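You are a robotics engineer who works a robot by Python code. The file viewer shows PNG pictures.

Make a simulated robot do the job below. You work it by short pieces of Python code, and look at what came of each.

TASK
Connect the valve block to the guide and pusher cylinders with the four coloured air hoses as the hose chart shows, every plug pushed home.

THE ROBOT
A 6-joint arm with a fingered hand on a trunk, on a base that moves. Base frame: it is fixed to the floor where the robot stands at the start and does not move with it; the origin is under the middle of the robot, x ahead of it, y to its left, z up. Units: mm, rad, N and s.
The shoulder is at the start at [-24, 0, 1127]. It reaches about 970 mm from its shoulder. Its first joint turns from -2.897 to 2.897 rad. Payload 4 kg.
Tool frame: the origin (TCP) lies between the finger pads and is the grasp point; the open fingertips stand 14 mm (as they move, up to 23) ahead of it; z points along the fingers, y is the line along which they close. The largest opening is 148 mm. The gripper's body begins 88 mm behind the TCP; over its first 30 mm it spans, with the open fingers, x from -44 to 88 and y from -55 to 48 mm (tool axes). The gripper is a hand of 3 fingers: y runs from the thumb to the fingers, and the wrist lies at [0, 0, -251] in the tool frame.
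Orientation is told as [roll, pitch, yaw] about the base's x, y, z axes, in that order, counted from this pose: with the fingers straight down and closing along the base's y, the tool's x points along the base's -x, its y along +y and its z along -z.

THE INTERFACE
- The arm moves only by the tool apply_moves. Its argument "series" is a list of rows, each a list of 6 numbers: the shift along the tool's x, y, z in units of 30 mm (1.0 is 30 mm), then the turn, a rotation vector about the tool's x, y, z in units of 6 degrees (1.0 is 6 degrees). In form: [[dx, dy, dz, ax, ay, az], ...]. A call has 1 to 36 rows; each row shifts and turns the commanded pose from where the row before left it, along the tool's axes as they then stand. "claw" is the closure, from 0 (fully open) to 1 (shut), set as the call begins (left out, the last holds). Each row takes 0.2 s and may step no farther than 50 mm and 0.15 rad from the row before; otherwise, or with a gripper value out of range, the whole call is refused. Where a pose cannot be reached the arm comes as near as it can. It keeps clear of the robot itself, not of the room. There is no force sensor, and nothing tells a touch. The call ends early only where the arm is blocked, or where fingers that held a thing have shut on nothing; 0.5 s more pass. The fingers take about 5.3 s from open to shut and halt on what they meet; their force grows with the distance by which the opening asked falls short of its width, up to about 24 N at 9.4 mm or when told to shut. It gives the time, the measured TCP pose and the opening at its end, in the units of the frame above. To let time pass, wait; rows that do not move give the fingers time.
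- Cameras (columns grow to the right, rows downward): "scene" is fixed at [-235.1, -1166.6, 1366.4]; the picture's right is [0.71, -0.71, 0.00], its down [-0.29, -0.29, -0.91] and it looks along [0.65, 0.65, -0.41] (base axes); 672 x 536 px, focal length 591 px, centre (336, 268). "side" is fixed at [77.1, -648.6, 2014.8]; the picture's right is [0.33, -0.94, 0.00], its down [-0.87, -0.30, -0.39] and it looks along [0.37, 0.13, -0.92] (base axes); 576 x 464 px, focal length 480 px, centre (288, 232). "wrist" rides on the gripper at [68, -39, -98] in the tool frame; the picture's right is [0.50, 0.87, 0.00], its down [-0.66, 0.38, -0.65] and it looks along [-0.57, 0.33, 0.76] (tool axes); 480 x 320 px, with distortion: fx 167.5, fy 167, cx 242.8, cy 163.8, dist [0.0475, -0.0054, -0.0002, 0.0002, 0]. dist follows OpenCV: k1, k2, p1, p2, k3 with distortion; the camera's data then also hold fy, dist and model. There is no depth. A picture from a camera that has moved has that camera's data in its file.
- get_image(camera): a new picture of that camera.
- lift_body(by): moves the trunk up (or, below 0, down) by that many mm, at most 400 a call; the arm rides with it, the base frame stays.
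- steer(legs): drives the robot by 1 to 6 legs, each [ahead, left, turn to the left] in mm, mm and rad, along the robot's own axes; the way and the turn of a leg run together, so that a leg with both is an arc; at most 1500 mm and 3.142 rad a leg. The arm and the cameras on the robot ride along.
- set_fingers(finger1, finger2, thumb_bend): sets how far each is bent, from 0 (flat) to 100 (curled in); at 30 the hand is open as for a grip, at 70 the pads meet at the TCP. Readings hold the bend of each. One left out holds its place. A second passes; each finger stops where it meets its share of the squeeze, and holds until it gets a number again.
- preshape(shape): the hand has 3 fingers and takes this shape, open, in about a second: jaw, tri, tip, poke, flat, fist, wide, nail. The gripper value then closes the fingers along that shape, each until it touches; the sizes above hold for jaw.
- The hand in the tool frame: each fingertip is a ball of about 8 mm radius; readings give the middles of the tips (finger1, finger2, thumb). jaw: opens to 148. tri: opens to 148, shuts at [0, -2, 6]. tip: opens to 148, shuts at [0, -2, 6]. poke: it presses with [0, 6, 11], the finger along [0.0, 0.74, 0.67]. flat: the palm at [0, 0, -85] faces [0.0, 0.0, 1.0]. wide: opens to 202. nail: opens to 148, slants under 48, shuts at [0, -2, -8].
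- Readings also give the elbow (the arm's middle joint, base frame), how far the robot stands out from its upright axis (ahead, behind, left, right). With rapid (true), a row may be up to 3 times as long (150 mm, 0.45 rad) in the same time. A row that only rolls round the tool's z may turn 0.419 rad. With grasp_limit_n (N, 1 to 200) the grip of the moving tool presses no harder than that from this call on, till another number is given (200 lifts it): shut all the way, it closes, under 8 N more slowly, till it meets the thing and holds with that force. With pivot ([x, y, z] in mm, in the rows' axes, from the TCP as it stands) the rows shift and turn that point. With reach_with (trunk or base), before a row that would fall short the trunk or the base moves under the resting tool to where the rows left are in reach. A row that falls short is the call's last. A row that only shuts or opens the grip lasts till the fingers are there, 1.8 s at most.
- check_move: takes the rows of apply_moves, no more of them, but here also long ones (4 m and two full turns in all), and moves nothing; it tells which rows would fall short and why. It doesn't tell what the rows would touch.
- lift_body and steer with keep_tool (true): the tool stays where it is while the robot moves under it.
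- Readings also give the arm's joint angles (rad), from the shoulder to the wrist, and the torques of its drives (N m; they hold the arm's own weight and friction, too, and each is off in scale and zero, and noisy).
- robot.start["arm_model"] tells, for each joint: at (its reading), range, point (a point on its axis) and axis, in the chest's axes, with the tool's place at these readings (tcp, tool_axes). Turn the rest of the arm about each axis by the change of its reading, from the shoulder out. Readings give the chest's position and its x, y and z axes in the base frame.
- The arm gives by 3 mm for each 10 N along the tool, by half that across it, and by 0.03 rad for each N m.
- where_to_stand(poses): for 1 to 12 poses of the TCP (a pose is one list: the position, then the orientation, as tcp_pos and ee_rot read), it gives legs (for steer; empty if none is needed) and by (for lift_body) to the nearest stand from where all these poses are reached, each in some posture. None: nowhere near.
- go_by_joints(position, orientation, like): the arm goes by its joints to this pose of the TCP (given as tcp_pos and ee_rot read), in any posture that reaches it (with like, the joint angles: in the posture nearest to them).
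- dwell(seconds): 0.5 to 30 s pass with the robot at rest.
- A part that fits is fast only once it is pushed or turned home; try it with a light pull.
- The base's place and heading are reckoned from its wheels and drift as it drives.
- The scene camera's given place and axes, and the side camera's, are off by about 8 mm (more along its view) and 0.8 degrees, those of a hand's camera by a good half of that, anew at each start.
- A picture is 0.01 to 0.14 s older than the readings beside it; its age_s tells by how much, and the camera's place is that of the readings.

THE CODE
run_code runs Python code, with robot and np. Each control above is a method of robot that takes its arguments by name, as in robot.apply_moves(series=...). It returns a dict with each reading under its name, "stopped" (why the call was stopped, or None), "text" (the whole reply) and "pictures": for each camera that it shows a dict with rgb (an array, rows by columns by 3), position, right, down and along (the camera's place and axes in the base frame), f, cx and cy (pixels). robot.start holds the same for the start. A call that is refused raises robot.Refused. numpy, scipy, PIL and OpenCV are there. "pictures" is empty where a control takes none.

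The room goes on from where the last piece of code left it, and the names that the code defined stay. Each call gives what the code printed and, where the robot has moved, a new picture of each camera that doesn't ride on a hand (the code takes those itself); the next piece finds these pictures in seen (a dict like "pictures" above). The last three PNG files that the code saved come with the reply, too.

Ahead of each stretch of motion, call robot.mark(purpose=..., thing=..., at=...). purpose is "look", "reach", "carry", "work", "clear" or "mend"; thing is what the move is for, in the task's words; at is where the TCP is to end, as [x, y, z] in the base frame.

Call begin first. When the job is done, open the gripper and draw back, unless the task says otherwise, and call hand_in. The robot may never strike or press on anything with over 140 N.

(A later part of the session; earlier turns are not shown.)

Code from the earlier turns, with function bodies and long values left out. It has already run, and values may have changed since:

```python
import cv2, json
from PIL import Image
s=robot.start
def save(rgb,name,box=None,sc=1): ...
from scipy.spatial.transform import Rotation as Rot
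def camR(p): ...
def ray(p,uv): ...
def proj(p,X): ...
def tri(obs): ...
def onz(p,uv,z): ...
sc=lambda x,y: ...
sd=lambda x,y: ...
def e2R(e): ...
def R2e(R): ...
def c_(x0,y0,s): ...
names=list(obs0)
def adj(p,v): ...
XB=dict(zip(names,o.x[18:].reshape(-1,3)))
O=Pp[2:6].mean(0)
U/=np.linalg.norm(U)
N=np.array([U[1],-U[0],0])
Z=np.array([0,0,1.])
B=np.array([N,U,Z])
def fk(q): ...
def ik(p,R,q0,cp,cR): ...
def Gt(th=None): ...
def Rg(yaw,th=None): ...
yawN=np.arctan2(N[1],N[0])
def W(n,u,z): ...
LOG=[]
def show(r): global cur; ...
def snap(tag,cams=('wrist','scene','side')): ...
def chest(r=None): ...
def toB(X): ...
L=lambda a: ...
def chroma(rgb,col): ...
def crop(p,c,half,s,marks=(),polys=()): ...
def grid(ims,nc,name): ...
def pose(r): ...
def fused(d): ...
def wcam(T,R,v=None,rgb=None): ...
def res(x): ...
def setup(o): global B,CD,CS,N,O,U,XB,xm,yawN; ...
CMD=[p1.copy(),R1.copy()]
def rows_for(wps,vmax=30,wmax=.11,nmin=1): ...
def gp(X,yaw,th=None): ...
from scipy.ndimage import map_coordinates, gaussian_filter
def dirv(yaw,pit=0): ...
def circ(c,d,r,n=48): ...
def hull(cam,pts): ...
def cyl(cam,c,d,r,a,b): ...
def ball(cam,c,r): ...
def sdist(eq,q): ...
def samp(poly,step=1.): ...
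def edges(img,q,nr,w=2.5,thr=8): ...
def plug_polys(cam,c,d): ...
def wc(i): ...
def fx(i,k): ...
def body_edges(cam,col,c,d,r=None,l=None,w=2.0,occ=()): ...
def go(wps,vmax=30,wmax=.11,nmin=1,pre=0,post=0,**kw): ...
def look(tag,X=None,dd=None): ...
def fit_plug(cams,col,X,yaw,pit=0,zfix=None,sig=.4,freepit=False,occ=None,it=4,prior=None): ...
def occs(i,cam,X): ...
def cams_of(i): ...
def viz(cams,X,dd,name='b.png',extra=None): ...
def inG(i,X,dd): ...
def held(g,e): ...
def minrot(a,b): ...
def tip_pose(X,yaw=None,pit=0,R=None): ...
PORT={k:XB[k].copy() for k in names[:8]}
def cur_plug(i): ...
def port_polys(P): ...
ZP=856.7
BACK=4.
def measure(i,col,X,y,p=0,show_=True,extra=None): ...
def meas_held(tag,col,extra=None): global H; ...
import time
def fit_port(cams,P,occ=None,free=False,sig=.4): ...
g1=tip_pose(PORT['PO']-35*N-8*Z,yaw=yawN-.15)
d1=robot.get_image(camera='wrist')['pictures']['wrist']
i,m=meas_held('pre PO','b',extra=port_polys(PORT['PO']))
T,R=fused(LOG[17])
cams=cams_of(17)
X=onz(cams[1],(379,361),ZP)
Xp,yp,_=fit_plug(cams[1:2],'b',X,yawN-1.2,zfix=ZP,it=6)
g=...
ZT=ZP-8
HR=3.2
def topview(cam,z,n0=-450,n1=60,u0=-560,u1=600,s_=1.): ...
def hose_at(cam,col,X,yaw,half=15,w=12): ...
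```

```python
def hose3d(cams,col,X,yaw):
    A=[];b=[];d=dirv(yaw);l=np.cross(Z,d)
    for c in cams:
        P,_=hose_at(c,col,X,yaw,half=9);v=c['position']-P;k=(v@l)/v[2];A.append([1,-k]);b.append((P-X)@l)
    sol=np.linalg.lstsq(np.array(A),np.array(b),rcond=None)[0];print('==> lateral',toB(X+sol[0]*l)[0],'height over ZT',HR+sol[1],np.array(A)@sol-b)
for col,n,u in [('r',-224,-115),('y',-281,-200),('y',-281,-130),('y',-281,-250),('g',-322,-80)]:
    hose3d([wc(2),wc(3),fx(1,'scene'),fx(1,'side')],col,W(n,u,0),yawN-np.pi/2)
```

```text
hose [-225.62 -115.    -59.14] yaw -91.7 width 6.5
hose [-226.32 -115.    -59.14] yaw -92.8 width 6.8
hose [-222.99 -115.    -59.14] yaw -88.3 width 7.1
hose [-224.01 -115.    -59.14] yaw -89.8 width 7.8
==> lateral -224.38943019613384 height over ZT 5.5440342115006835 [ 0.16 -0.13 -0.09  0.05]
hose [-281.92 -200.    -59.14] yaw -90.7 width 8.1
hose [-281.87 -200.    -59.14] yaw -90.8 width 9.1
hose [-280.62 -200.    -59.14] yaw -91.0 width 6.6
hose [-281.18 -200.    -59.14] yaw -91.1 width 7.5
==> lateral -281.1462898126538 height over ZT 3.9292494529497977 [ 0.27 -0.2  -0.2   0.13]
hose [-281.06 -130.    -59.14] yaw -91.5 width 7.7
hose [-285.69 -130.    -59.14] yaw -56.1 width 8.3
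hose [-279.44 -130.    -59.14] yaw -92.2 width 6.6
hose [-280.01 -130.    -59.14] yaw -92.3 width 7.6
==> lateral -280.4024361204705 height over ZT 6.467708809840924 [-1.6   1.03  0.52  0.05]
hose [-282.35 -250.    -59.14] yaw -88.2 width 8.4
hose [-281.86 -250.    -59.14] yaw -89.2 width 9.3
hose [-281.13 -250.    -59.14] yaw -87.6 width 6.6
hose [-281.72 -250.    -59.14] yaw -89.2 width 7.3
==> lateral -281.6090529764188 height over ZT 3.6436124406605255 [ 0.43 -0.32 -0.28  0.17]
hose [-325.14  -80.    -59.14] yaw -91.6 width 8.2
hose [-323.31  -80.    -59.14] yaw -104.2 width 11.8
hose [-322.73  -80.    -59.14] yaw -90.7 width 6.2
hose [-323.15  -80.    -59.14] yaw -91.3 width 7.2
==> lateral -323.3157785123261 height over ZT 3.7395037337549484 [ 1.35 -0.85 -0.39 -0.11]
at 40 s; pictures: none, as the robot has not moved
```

```python
TH=np.radians(57)
Xp=Xp-0.7*np.cross(Z,dirv(yp));dp=dirv(yp);lp=np.cross(Z,dp)
g0=gp(Xp-BACK*dp+24*Z,yp+.05);g=gp(Xp-BACK*dp+5.6*Z,yp)
robot.mark(purpose='mend',thing='blue hose plug',at=L(g[0]))
go([g0,g],vmax=8,wmax=.11,claw=0.77,grasp_limit_n=4)
i=look('at bR',Xp,dp)
cams=cams_of(i);X_,y_,p_=fit_plug(cams,'b',Xp,yp,occ=[occs(i,c,Xp) for c in cams]);g_,e_=inG(i,X_,dirv(y_))
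```

```text
t 42.0 tcp [395.5, -650.3, 874.1] [0.657, 0.811, 2.241] stop None 
 bend [61.0, 61.0, 61.0] [[22.4, 12.3, 6.4], [-21.5, 11.9, 5.7], [0.4, -24.2, 6.2]] 
 q [0.061, 0.909, 0.0, 1.546, 1.655, -0.918, 0.368] tq [0.18, -22.44, 0.2, -5.13, -0.24, -0.79, 0.0]
 rows 10 w 32.9 err(bench) [-0.55  0.91  1.15] [0.02 0.11 0.07]
snap 18 at bR
fused-cmd [0.   0.26 0.39] tips G [[19.0, 0.5, 28.6], [-2.4, -21.1, -3.1], [-1.4, 21.2, -2.6]]
plug [ 394.99 -656.11  857.16] [-140.81 -202.33  -53.88] yaw -75.36155010437679 pit 0.0012358896427731342 off [-0.   -0.02 -0.1  -0.02  0.07 -0.15] [56, 24, 8]
in G [ 4.81  0.   -5.52] yaw -0.8 pit 0.0 tip [31.31 -0.36 -5.51]
at 42 s; pictures: scene, side, a.png, b.png
```

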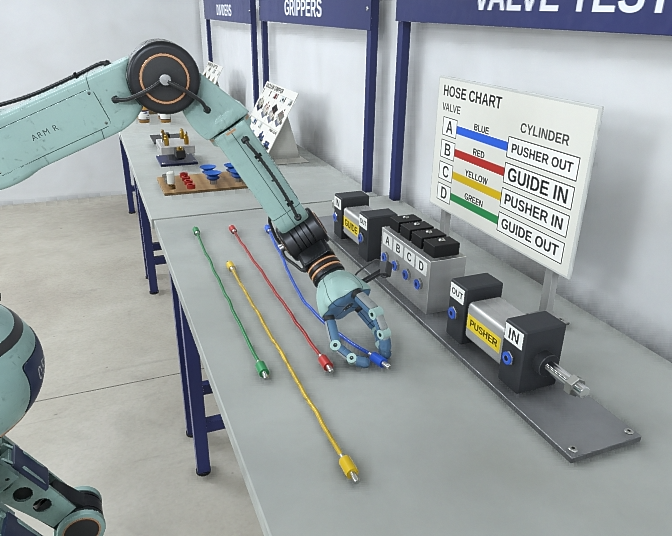

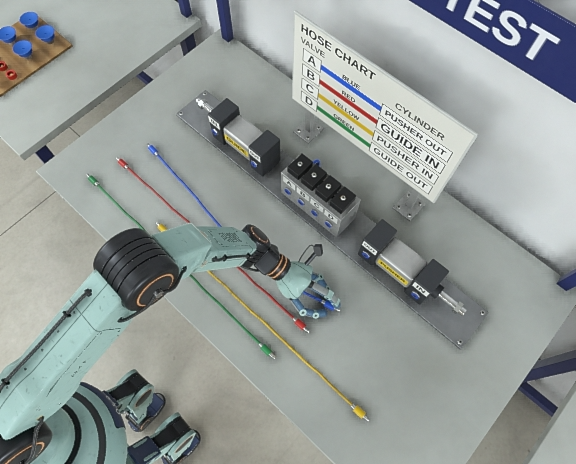

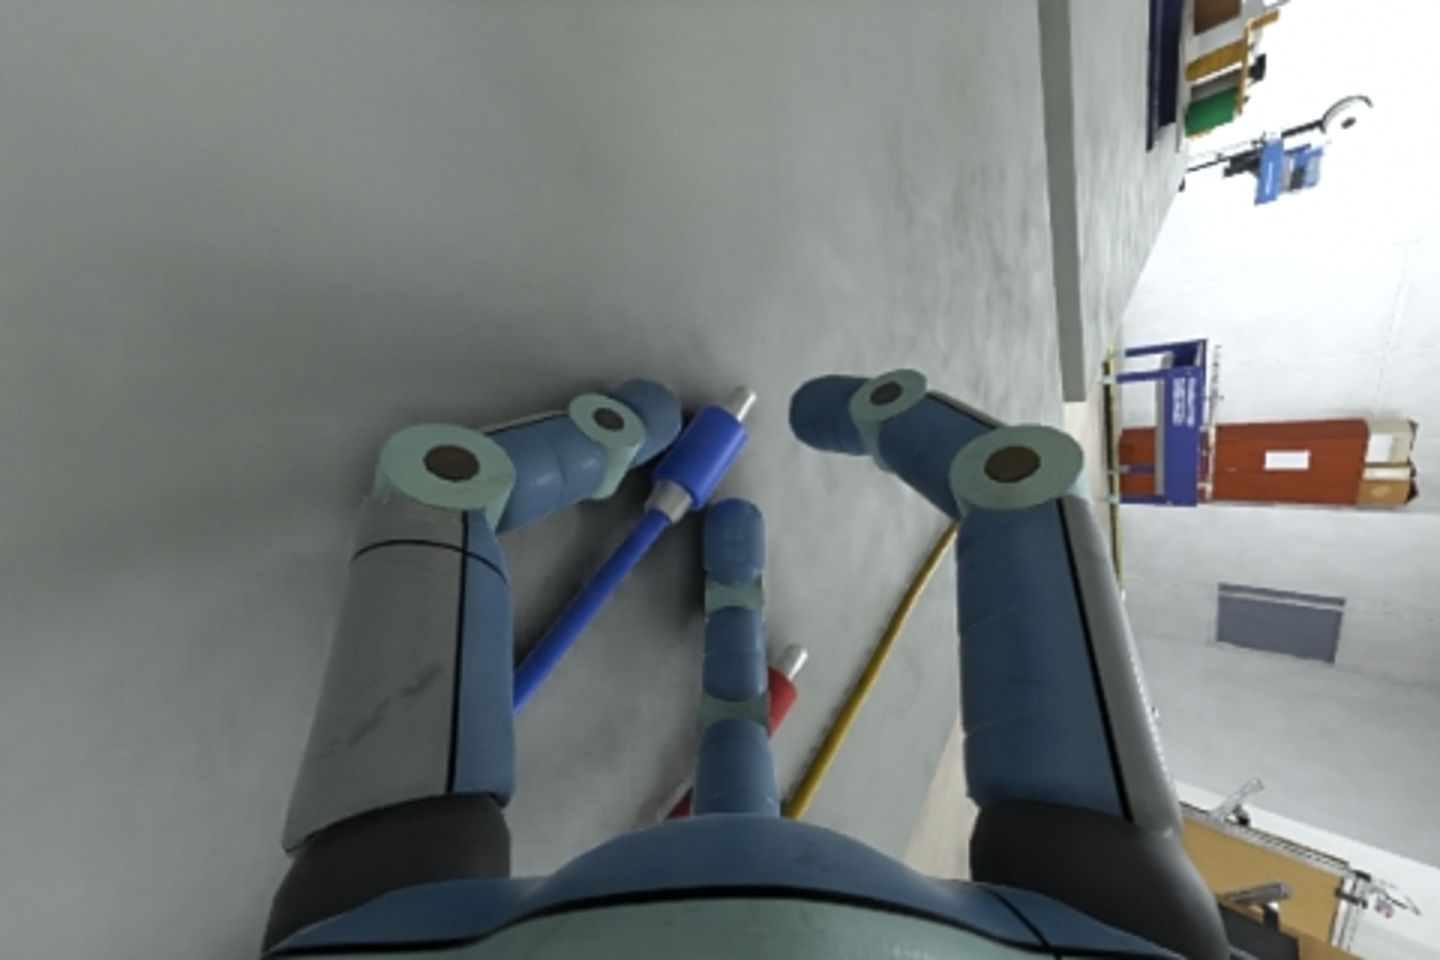

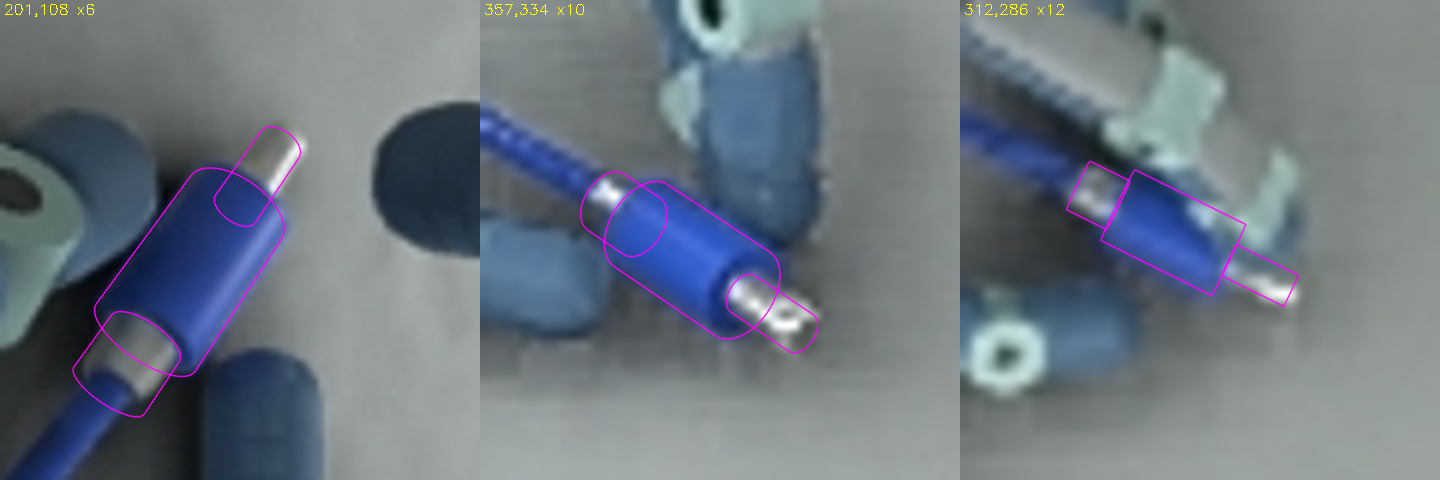

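```python
go([(CMD[0]-4.8*Z,CMD[1])],nmin=3,post=2,claw=0.92,grasp_limit_n=4)
S=W(-223.6,-112,0);S[2]=ZP;ys=yawN-np.radians(87)
wps=[(CMD[0]+16*Z,CMD[1]),gp(S+17*Z,ys),gp(S+8*Z,ys)]
gend=gp(S+0.0*Z,ys)
def go_multi(parts,**kw):
    save_=[CMD[0].copy(),CMD[1].copy()];rows=[]
    for p in parts:
        if isinstance(p,int): rows+=[[0.]*6]*p;continue
        r_,P,Q=rows_for(*p);rows+=r_;CMD[0],CMD[1]=P[-1],Q[-1]
    try: r=robot.apply_moves(series=rows,**kw)
    except Exception:
        CMD[0],CMD[1]=save_;raise
    show(r);T,R=pose(r);print(' rows',len(rows),'w',r['grip_width'],'err(bench)',B@(T-CMD[0]),np.degrees(B@Rot.from_matrix(R@CMD[1].T).as_rotvec()))
    ex=[l for l in r['text'].split('\n') if l.split(':')[0] not in s and not l.startswith('joints allow')]
    if ex: print(ex)
    if r['stopped']: CMD[0],CMD[1]=T,R
    return r
def go(wps,vmax=30,wmax=.11,nmin=1,pre=0,post=0,**kw): return go_multi([pre,(wps,vmax,wmax,nmin),post],**kw)
robot.mark(purpose='carry',thing='blue hose plug, seating it between three fingers',at=L(gend[0]))
go_multi([(wps,22,.11,1),([gend],3,.1,3),1])
time.sleep(3)
H=held(np.array([5,-1,4.5]),dirv(0,0))
i,m=meas_held('on hose','b')
```

```text
t 43.5 tcp [395.2, -650.7, 869.1] [0.657, 0.811, 2.241] stop None 
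 bend [69.0, 66.0, 65.0] [[9.2, 6.9, 3.9], [-12.9, 9.2, 5.0], [0.4, -16.2, 4.9]] 
 q [0.061, 0.92, 0.0, 1.543, 1.649, -0.916, 0.375] tq [0.6, -22.98, 0.22, -4.75, -0.26, -0.71, 0.02]
 rows 5 w 19.1 err(bench) [-0.66  0.43  0.95] [0.02 0.11 0.07]
t 46.8 tcp [356.5, -538.7, 869.0] [0.657, 0.814, 2.027] stop None 
 bend [69.0, 66.0, 65.0] [[9.2, 6.9, 3.9], [-12.7, 11.2, 5.9], [0.1, -13.7, 5.6]] 
 q [-0.112, 0.869, 0.0, 1.686, 1.892, -1.101, 0.532] tq [-0.44, -19.62, 0.23, -3.23, 0.17, 0.1, 0.0]
 rows 14 w 17.2 err(bench) [0.29 1.39 1.65] [-0.07 -0.02  0.19]
snap 19 on hose
fused-cmd [0.14 0.71 1.1 ] tips G [[9.2, -1.4, 18.1], [1.8, -16.0, 2.9], [0.8, 11.9, 1.9]]
plug [ 350.95 -544.88  858.59] [-225.91 -118.26  -52.45] yaw -85.2201720831826 pit 1.0146658836813085 off [-0.03 -0.12 -0.42 -0.02  0.04 -0.06] [27, 15, 2]
in G [ 6.8  -2.86  0.78] yaw 1.5 pit 0.9 tip [33.28 -2.15  1.18]
  tip along 2.8 [-0.3   1.41 17.28] 17.3
  tip along -5.3 [  0.32 -13.05   2.21] 13.2
  tip along -5.6 [-0.42 14.93  1.23] 15.0
at 47 s; pictures: scene, side, a.png, b.png
```

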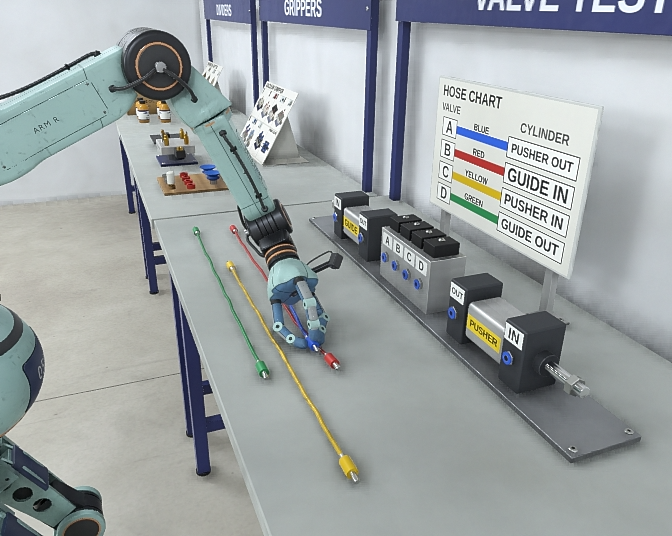

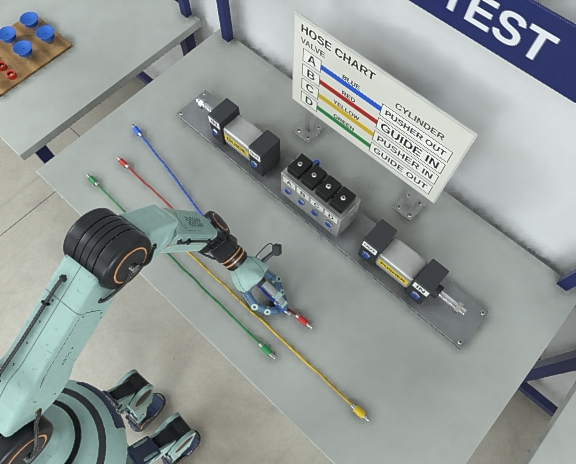

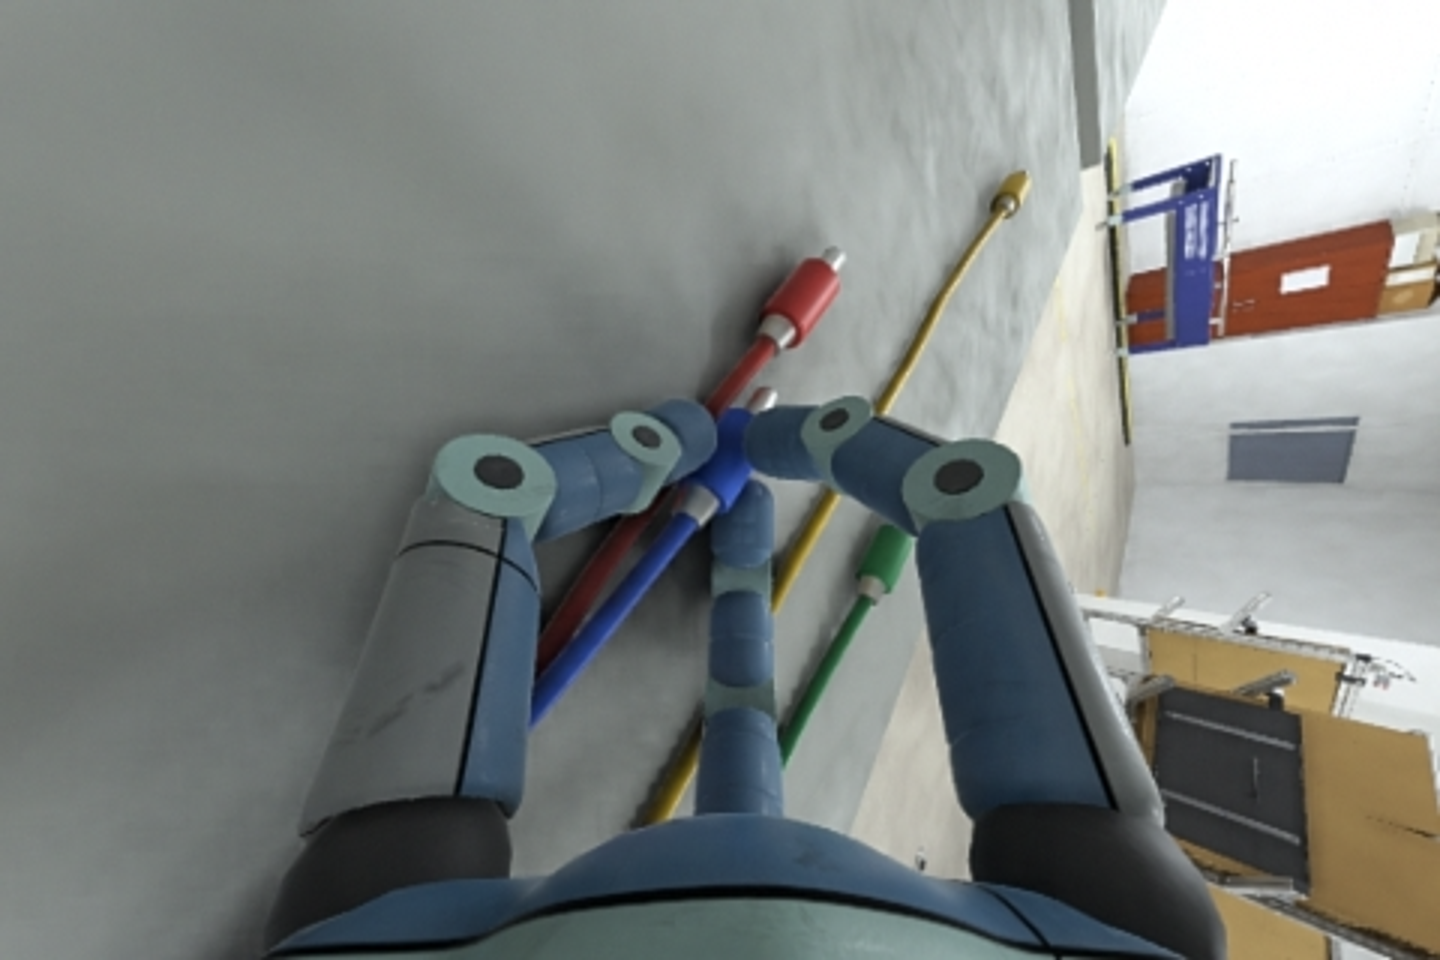

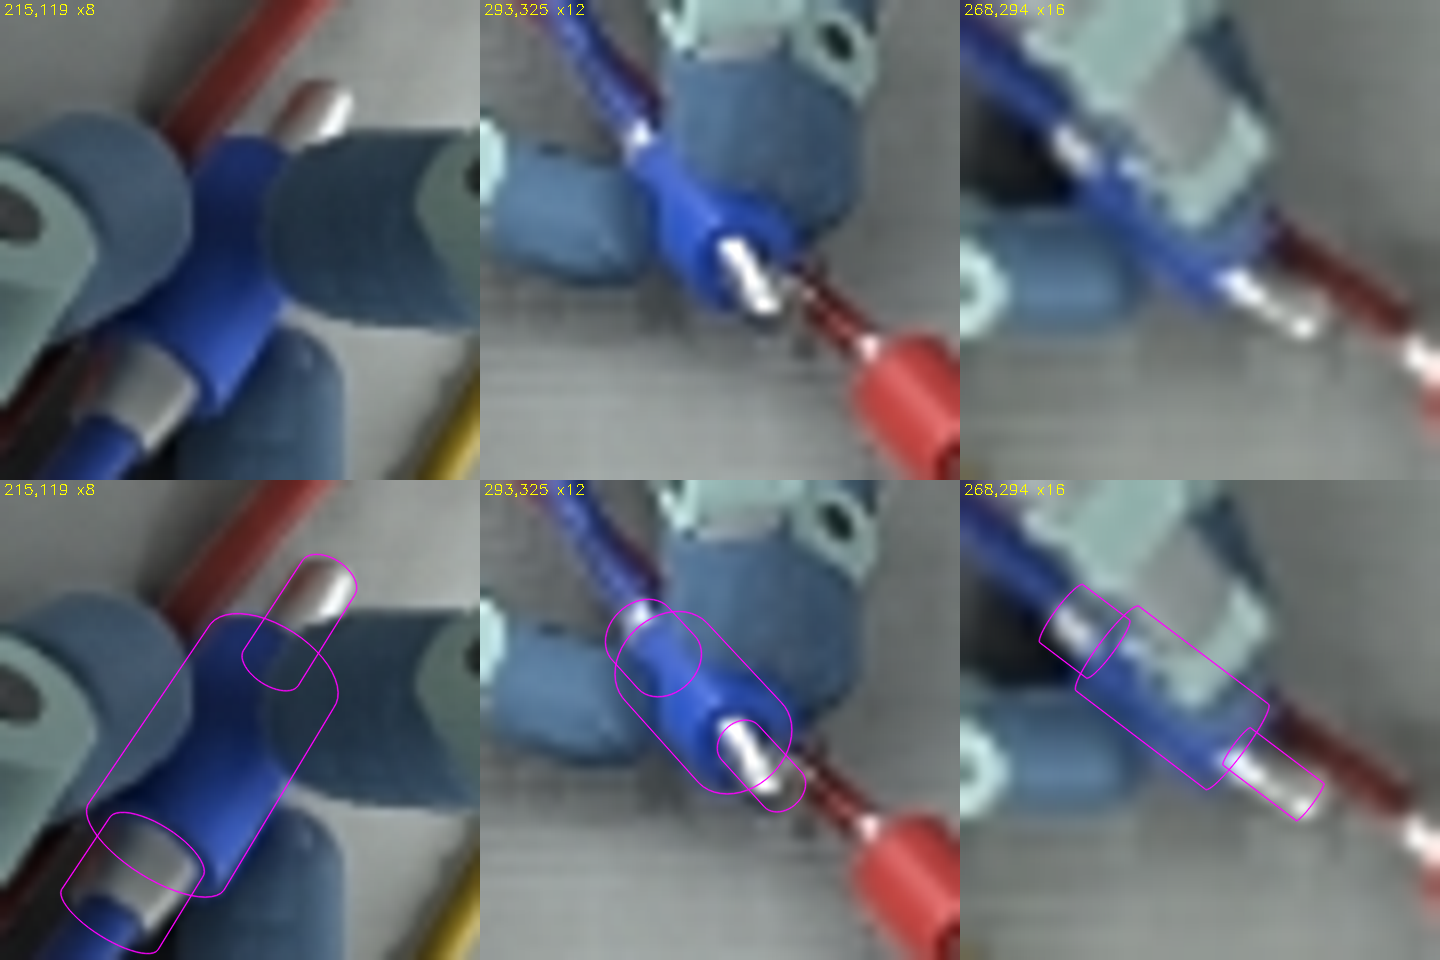

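```python
cams=cams_of(i)
Image.fromarray(np.concatenate([topview(c,ZT+4.5,-270,-180,-220,0,5) for c in cams])).save('a.png')
for u in (-150,-80,-65): hose_at(cams[0],'r',W(-219,u,0),yawN-np.pi/2,half=6)
XrR,yrR,_=fit_plug(cams,'r',onz(cams[1],(332,361),ZP),yawN-1.4,it=6)
```

```text
hose [-217.17 -150.    -59.14] yaw -91.6 width 6.6
hose [-220.18  -80.    -59.14] yaw -89.5 width 8.4
hose [-220.95  -65.    -59.14] yaw -89.6 width 7.3
plug [ 338.02 -604.65  857.76] [-213.67 -178.18  -53.28] yaw -89.12785737992347 pit 0.004892210695398567 off [-0.06 -0.14 -0.39  0.05  0.07 -0.09] [63, 22, 16]
at 47 s; pictures: a.png
```

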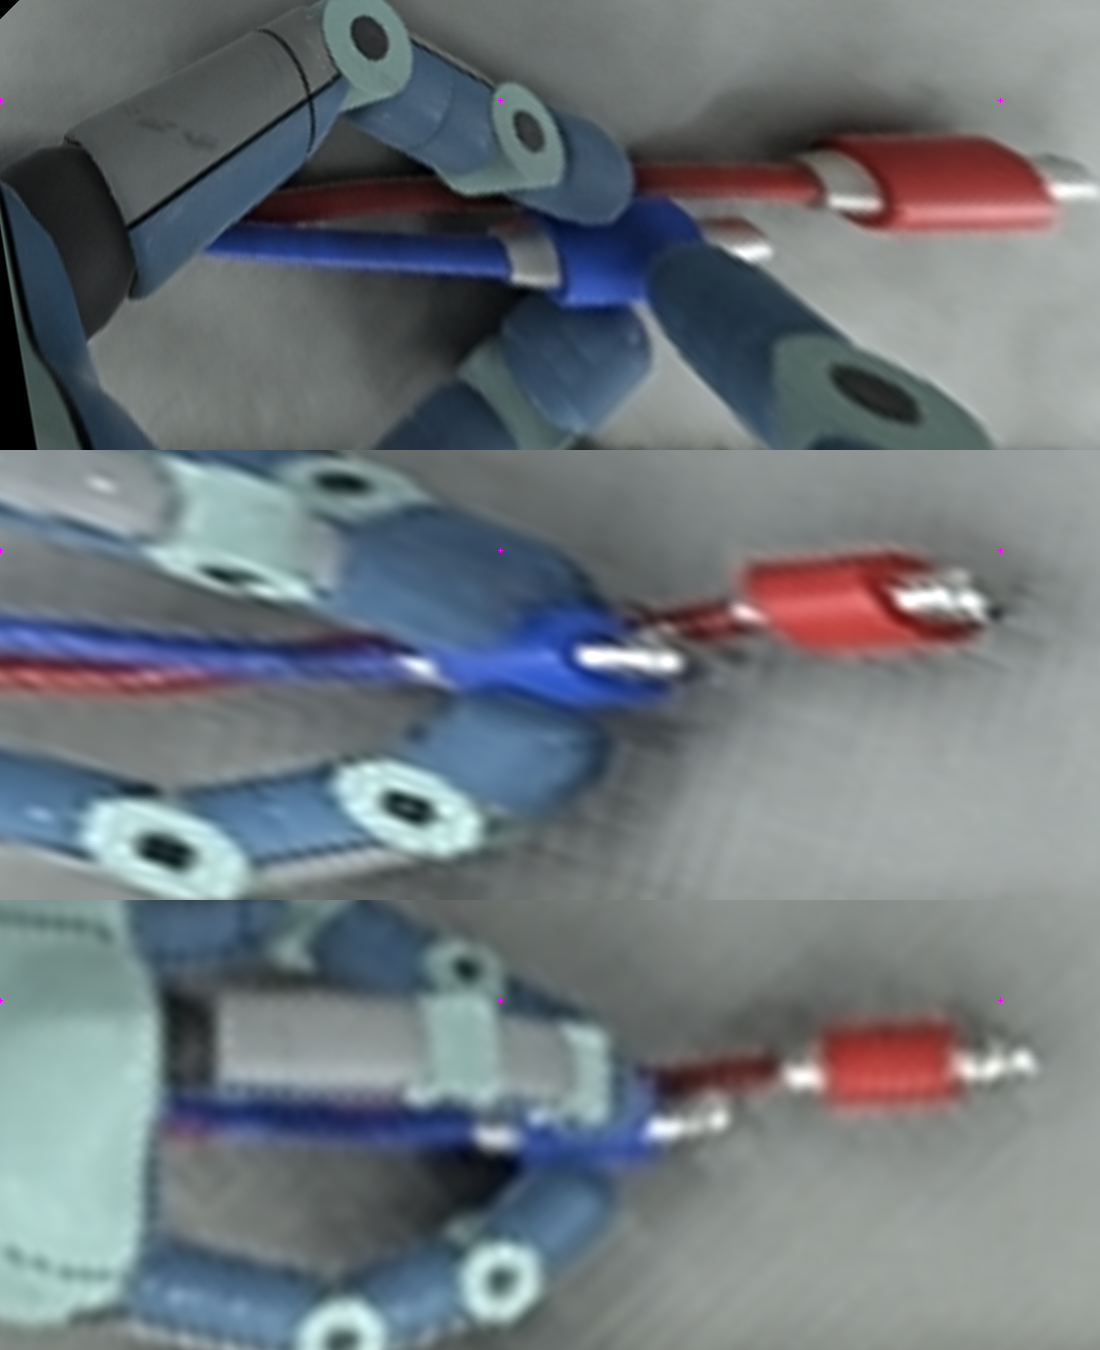

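```python
ys=yawN-np.radians(55);S=W(-218.5,-108,0)+1.0*np.cross(Z,dirv(ys));S[2]=ZP
wps=[(CMD[0]+12*Z,CMD[1]),gp(S+12*Z,ys)];gend=gp(S+0.0*Z,ys)
robot.mark(purpose='mend',thing='blue hose plug, seating it between three fingers',at=L(gend[0]))
go_multi([(wps,16,.12,1),([gend],4,.1,3),1])
time.sleep(3)
H=held(np.array([6.5,-1.5,4.]),dirv(-.03,0))
i,m=meas_held('on hose','b')
```

```text
t 49.7 tcp [363.6, -536.7, 868.7] [0.658, 0.815, 2.584] stop None 
 bend [68.0, 66.0, 65.0] [[10.8, 6.7, 4.3], [-12.4, 9.3, 4.9], [0.5, -15.1, 5.2]] 
 q [-0.063, 0.749, 0.0, 2.07, 1.148, -0.915, 0.836] tq [-0.26, -18.18, 0.19, -2.03, 0.02, -0.25, 0.04]
 rows 12 w 16.8 err(bench) [0.19 1.55 1.35] [-0.09 -0.11  0.06]
snap 20 on hose
fused-cmd [0.53 0.98 1.28] tips G [[10.3, -0.4, 19.0], [0.6, -14.3, 2.9], [0.2, 13.3, 1.8]]
plug [ 363.13 -546.07  860.76] [-214.29 -114.44  -50.28] yaw -59.852835764140366 pit -7.848460947951173 off [ 0.03  0.06 -0.05  0.09  0.13 -0.35] [29, 10, 7]
in G [ 8.16 -2.28  2.77] yaw -5.1 pit -8.0 tip [34.31 -4.6  -0.91]
  tip along -0.3 [ 2.43  1.85 16.15] 16.4
  tip along -6.5 [ -1.22 -12.54  -0.79] 12.6
  tip along -9.0 [ 1.01 14.82 -2.18] 15.0
at 50 s; pictures: scene, side, a.png, b.png
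```

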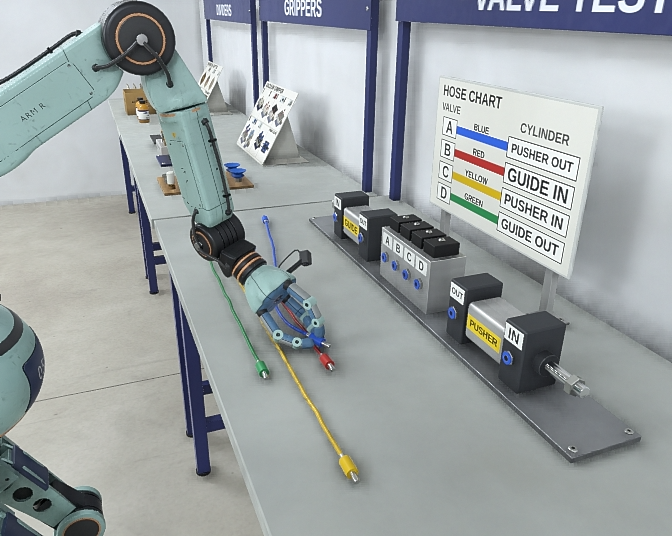

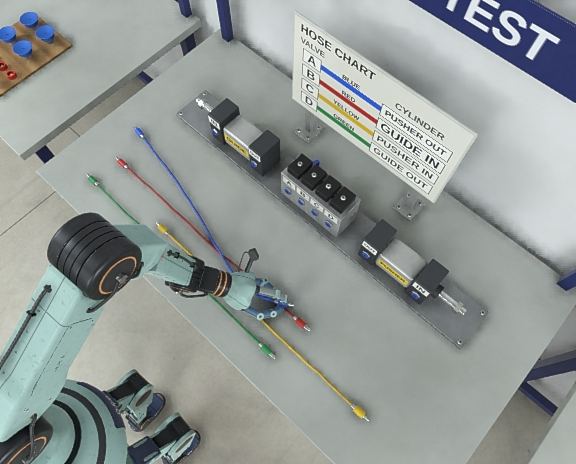

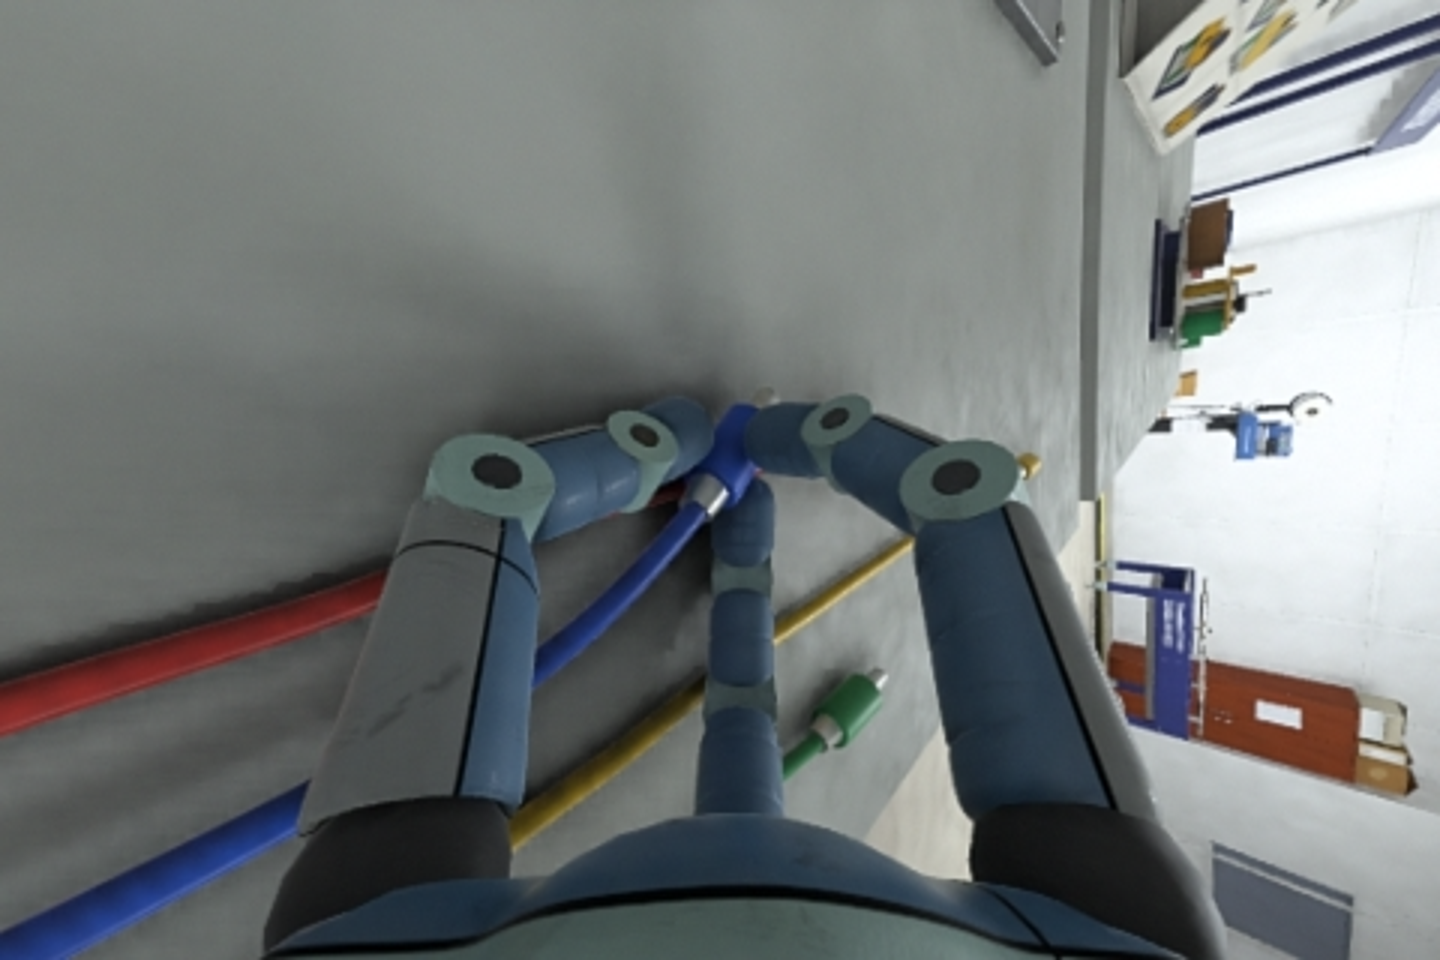

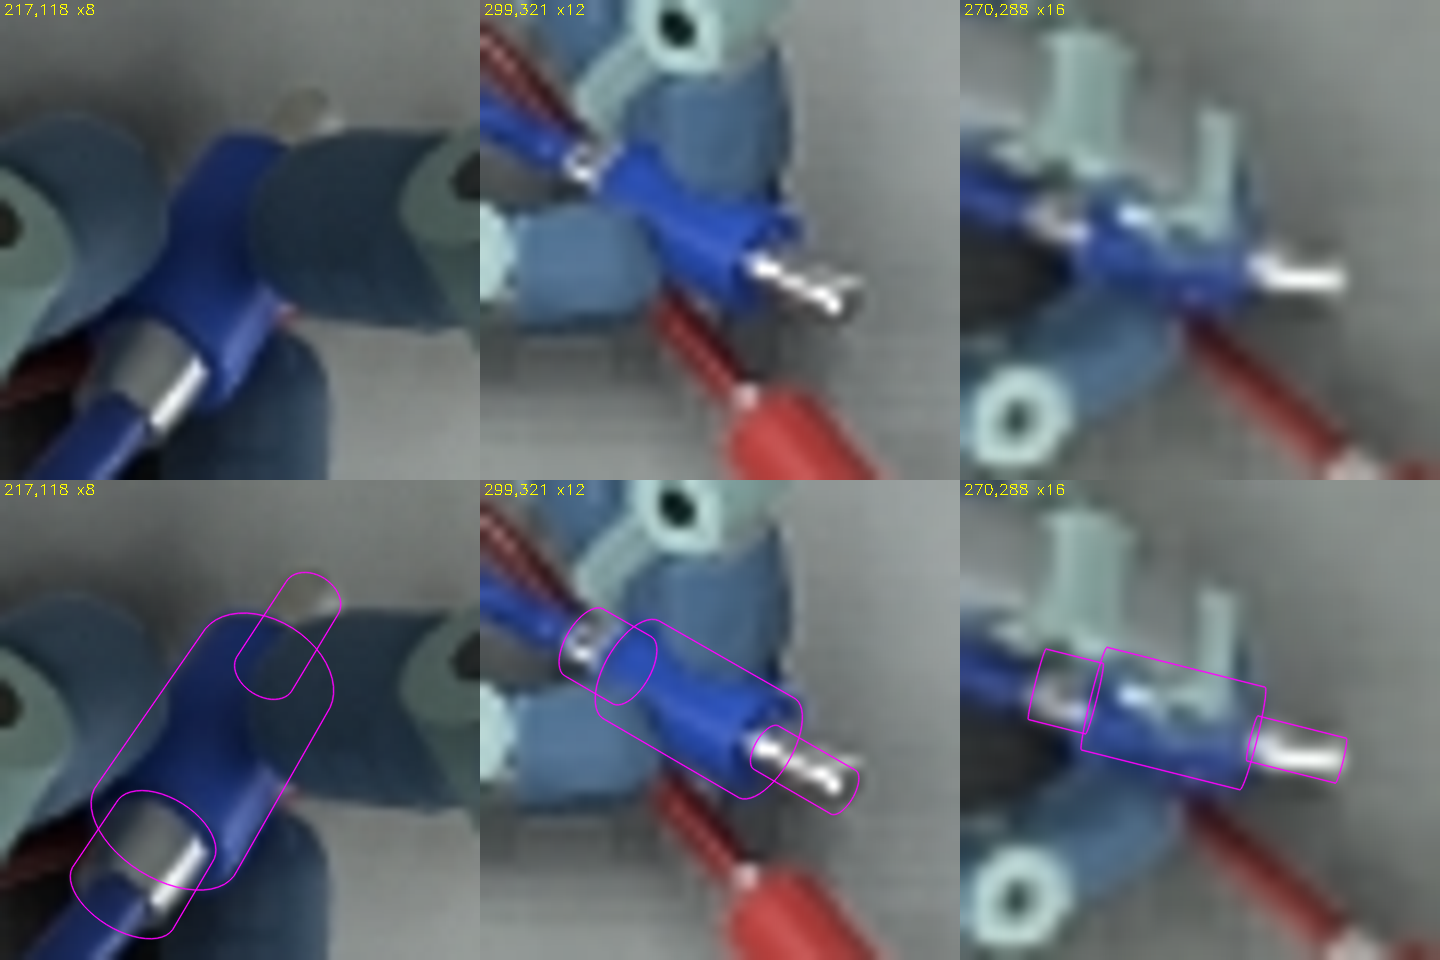

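```python
g0=(CMD[0]+12*Z,CMD[1]);g=gp(W(-160,-150,-25),yawN-np.radians(35),np.radians(70))
robot.mark(purpose='carry',thing='blue hose plug to pusher OUT',at=L(g[0]))
go([g0,g],vmax=14,wmax=.09)
time.sleep(3)
i,m=meas_held('carry','b')
```

```text
t 52.0 tcp [397.1, -598.1, 896.5] [0.938, 0.953, -3.134] stop None 
 bend [69.0, 66.0, 66.0] [[11.4, 5.1, 4.6], [-13.1, 8.4, 6.1], [-0.1, -15.7, 5.8]] 
 q [0.124, 0.801, 0.0, 2.093, 0.517, -1.11, 1.002] tq [0.79, -20.26, 0.36, -3.03, -0.05, -1.25, 0.06]
 rows 8 w 15.2 err(bench) [-0.09  0.11  0.14] [ 0.16 -0.07 -0.  ]
snap 21 carry
fused-cmd [ 0.16  0.01 -0.15] tips G [[10.4, 1.3, 18.6], [1.0, -13.8, 1.3], [0.3, 13.5, 0.8]]
plug [ 401.11 -607.92  889.66] [-154.61 -155.76  -21.38] yaw -43.33040509917061 pit 4.6960687239452605 off [ 0.02  0.05 -0.01  0.06  0.05 -0.2 ] [27, 9, 8]
in G [ 8.24 -1.74  1.97] yaw -8.3 pit -8.2 tip [34.2  -5.55 -1.79]
  tip along -0.7 [ 2.82  2.92 16.5 ] 17.0
  tip along -5.3 [ -2.09 -12.84  -1.38] 13.1
  tip along -9.8 [ 1.67 13.87 -2.52] 14.2
at 52 s; pictures: scene, side, a.png, b.png
```

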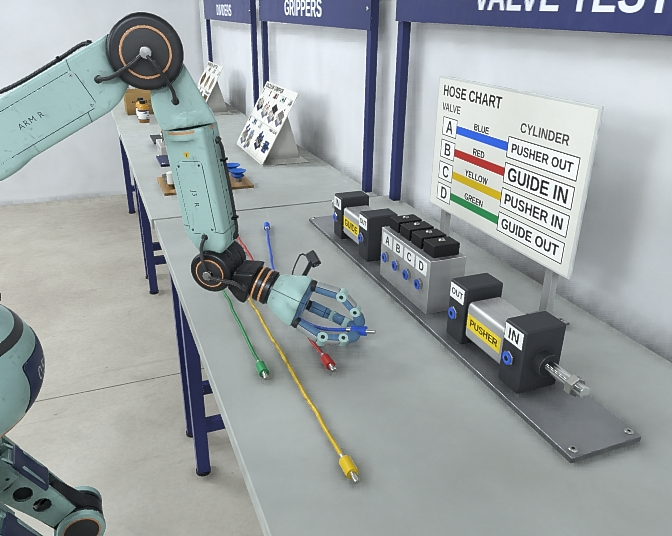

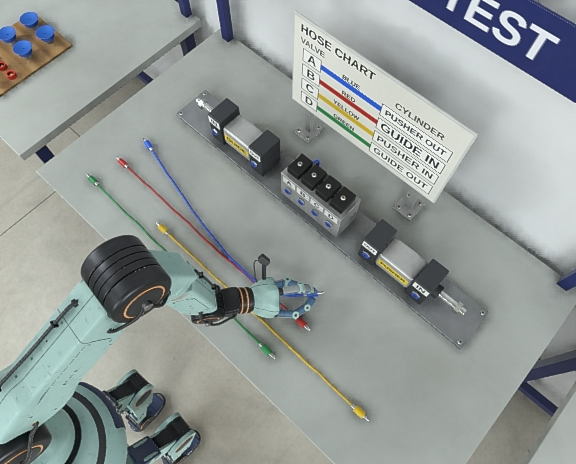

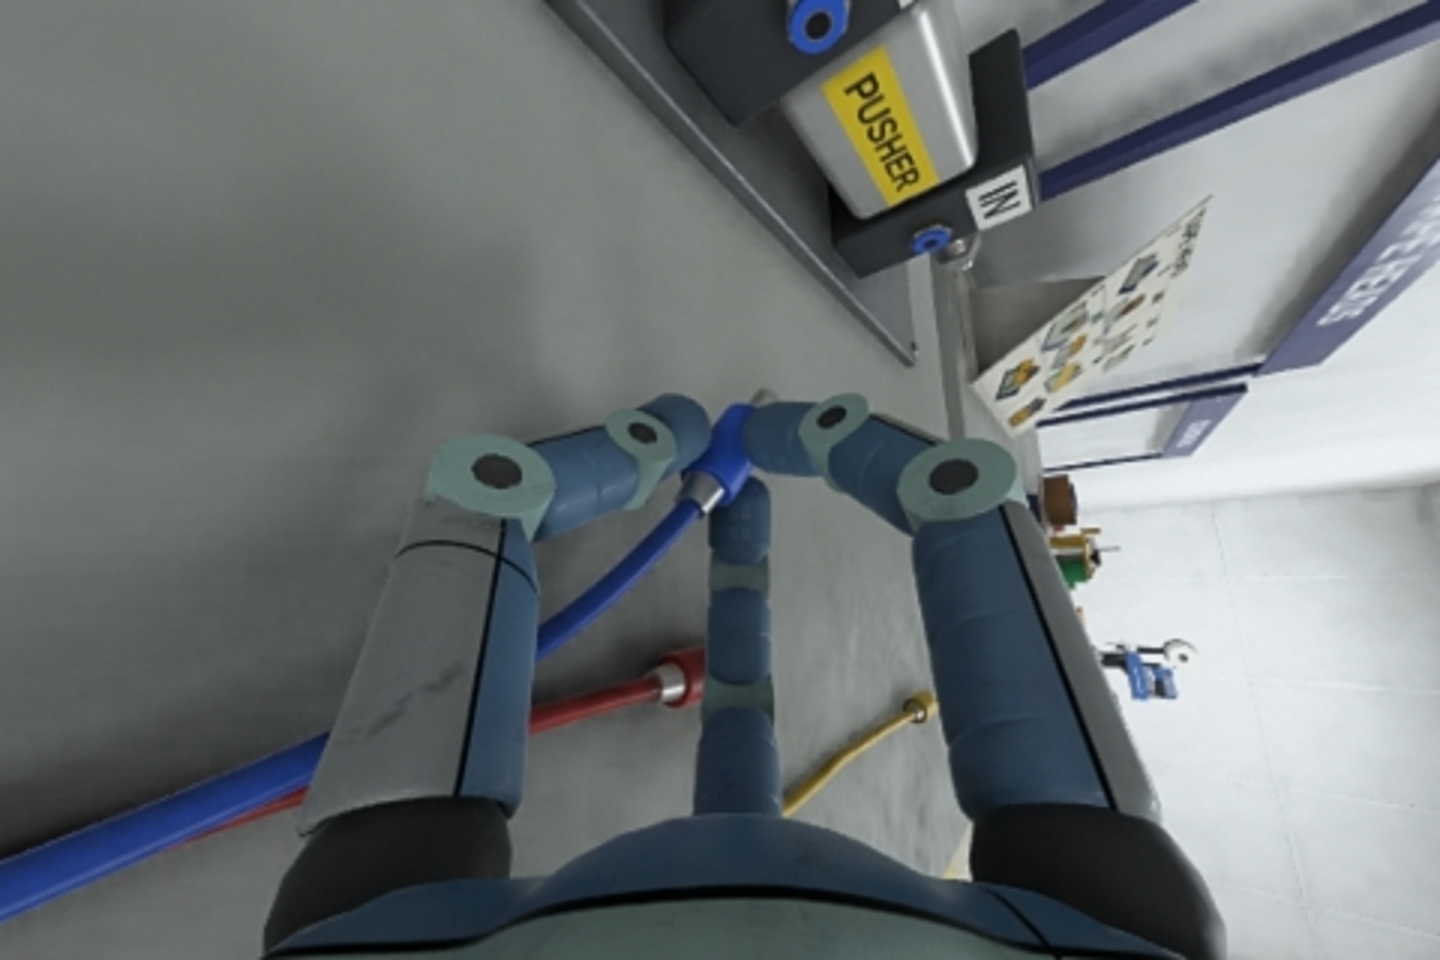

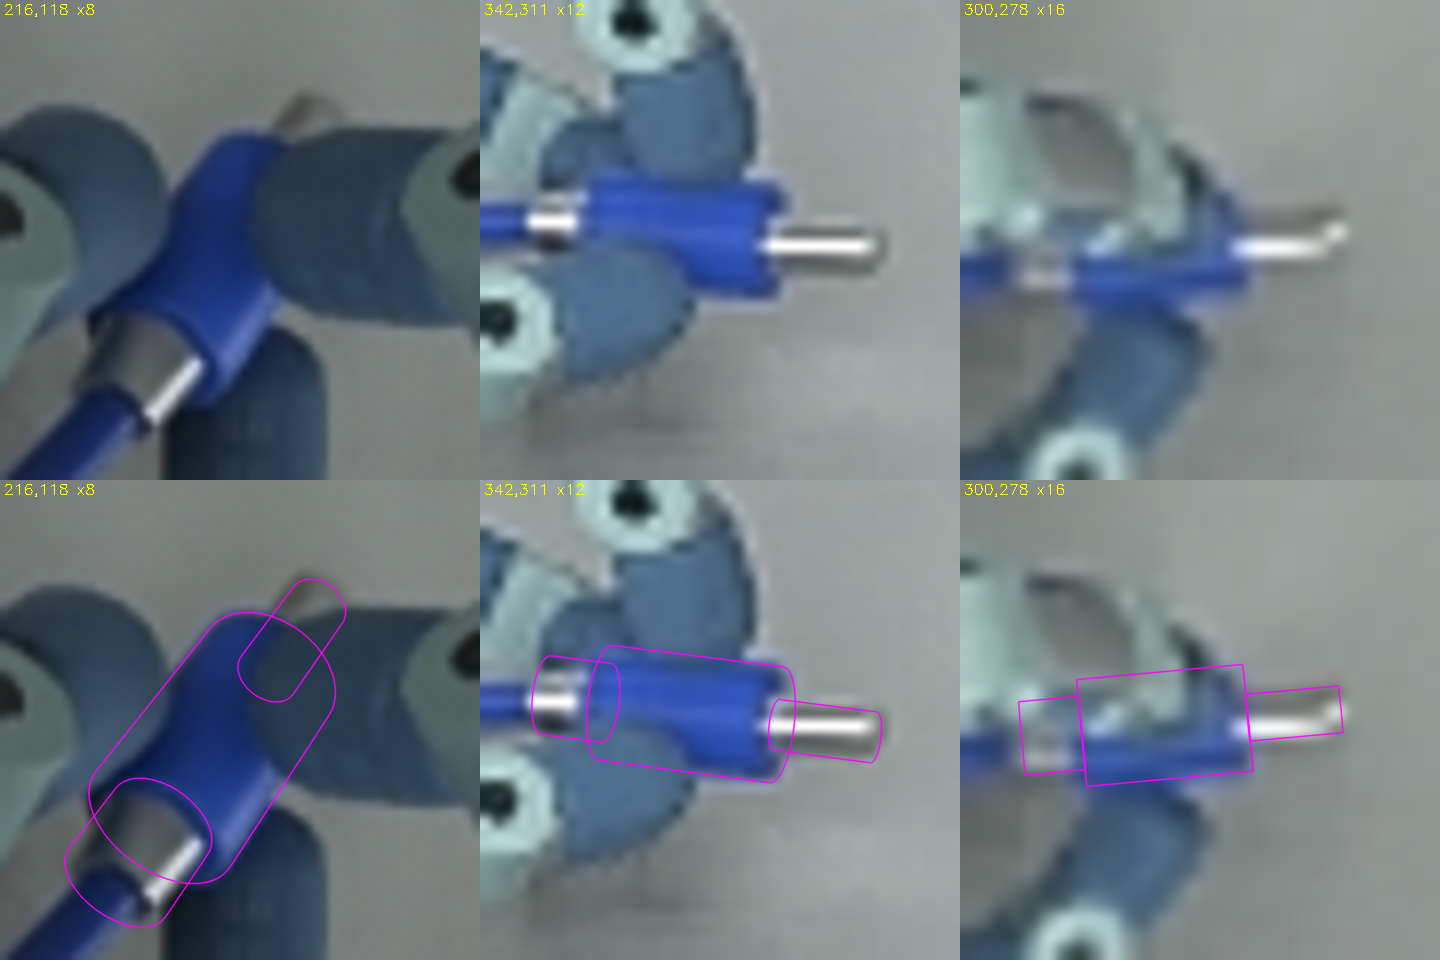

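```python
r=show(robot.set_fingers(finger2=70,thumb_bend=70))
time.sleep(3)
i,m=meas_held('tight','b')
```

```text
t 52.8 tcp [397.1, -598.0, 896.4] [0.941, 0.951, -3.132] stop None 
 bend [70.0, 65.0, 67.0] [[9.4, 4.3, 3.6], [-14.9, 8.4, 6.9], [-0.1, -16.7, 7.0]] 
 q [0.124, 0.801, 0.0, 2.093, 0.515, -1.112, 1.004] tq [0.57, -20.17, 0.24, -3.15, 0.01, -1.18, 0.05]
snap 22 tight
fused-cmd [ 0.22  0.14 -0.08] tips G [[8.4, 1.0, 17.3], [0.8, -14.7, -0.4], [1.0, 14.4, -0.2]]
plug [ 401.43 -608.97  887.97] [-153.9  -156.58  -23.07] yaw -45.81398338521906 pit 5.3869050587391 off [ 0.03  0.03 -0.02  0.09 -0.01 -0.21] [26, 12, 3]
in G [ 8.89 -2.16 -0.01] yaw -10.8 pit -7.4 tip [34.7  -7.1  -3.43]
  tip along -3.3 [ 2.72  2.52 16.9 ] 17.3
  tip along -5.5 [ -2.75 -13.59  -1.11] 13.9
  tip along -10.7 [ 2.58 14.57 -1.62] 14.9
at 53 s; pictures: scene, side, a.png, b.png
```

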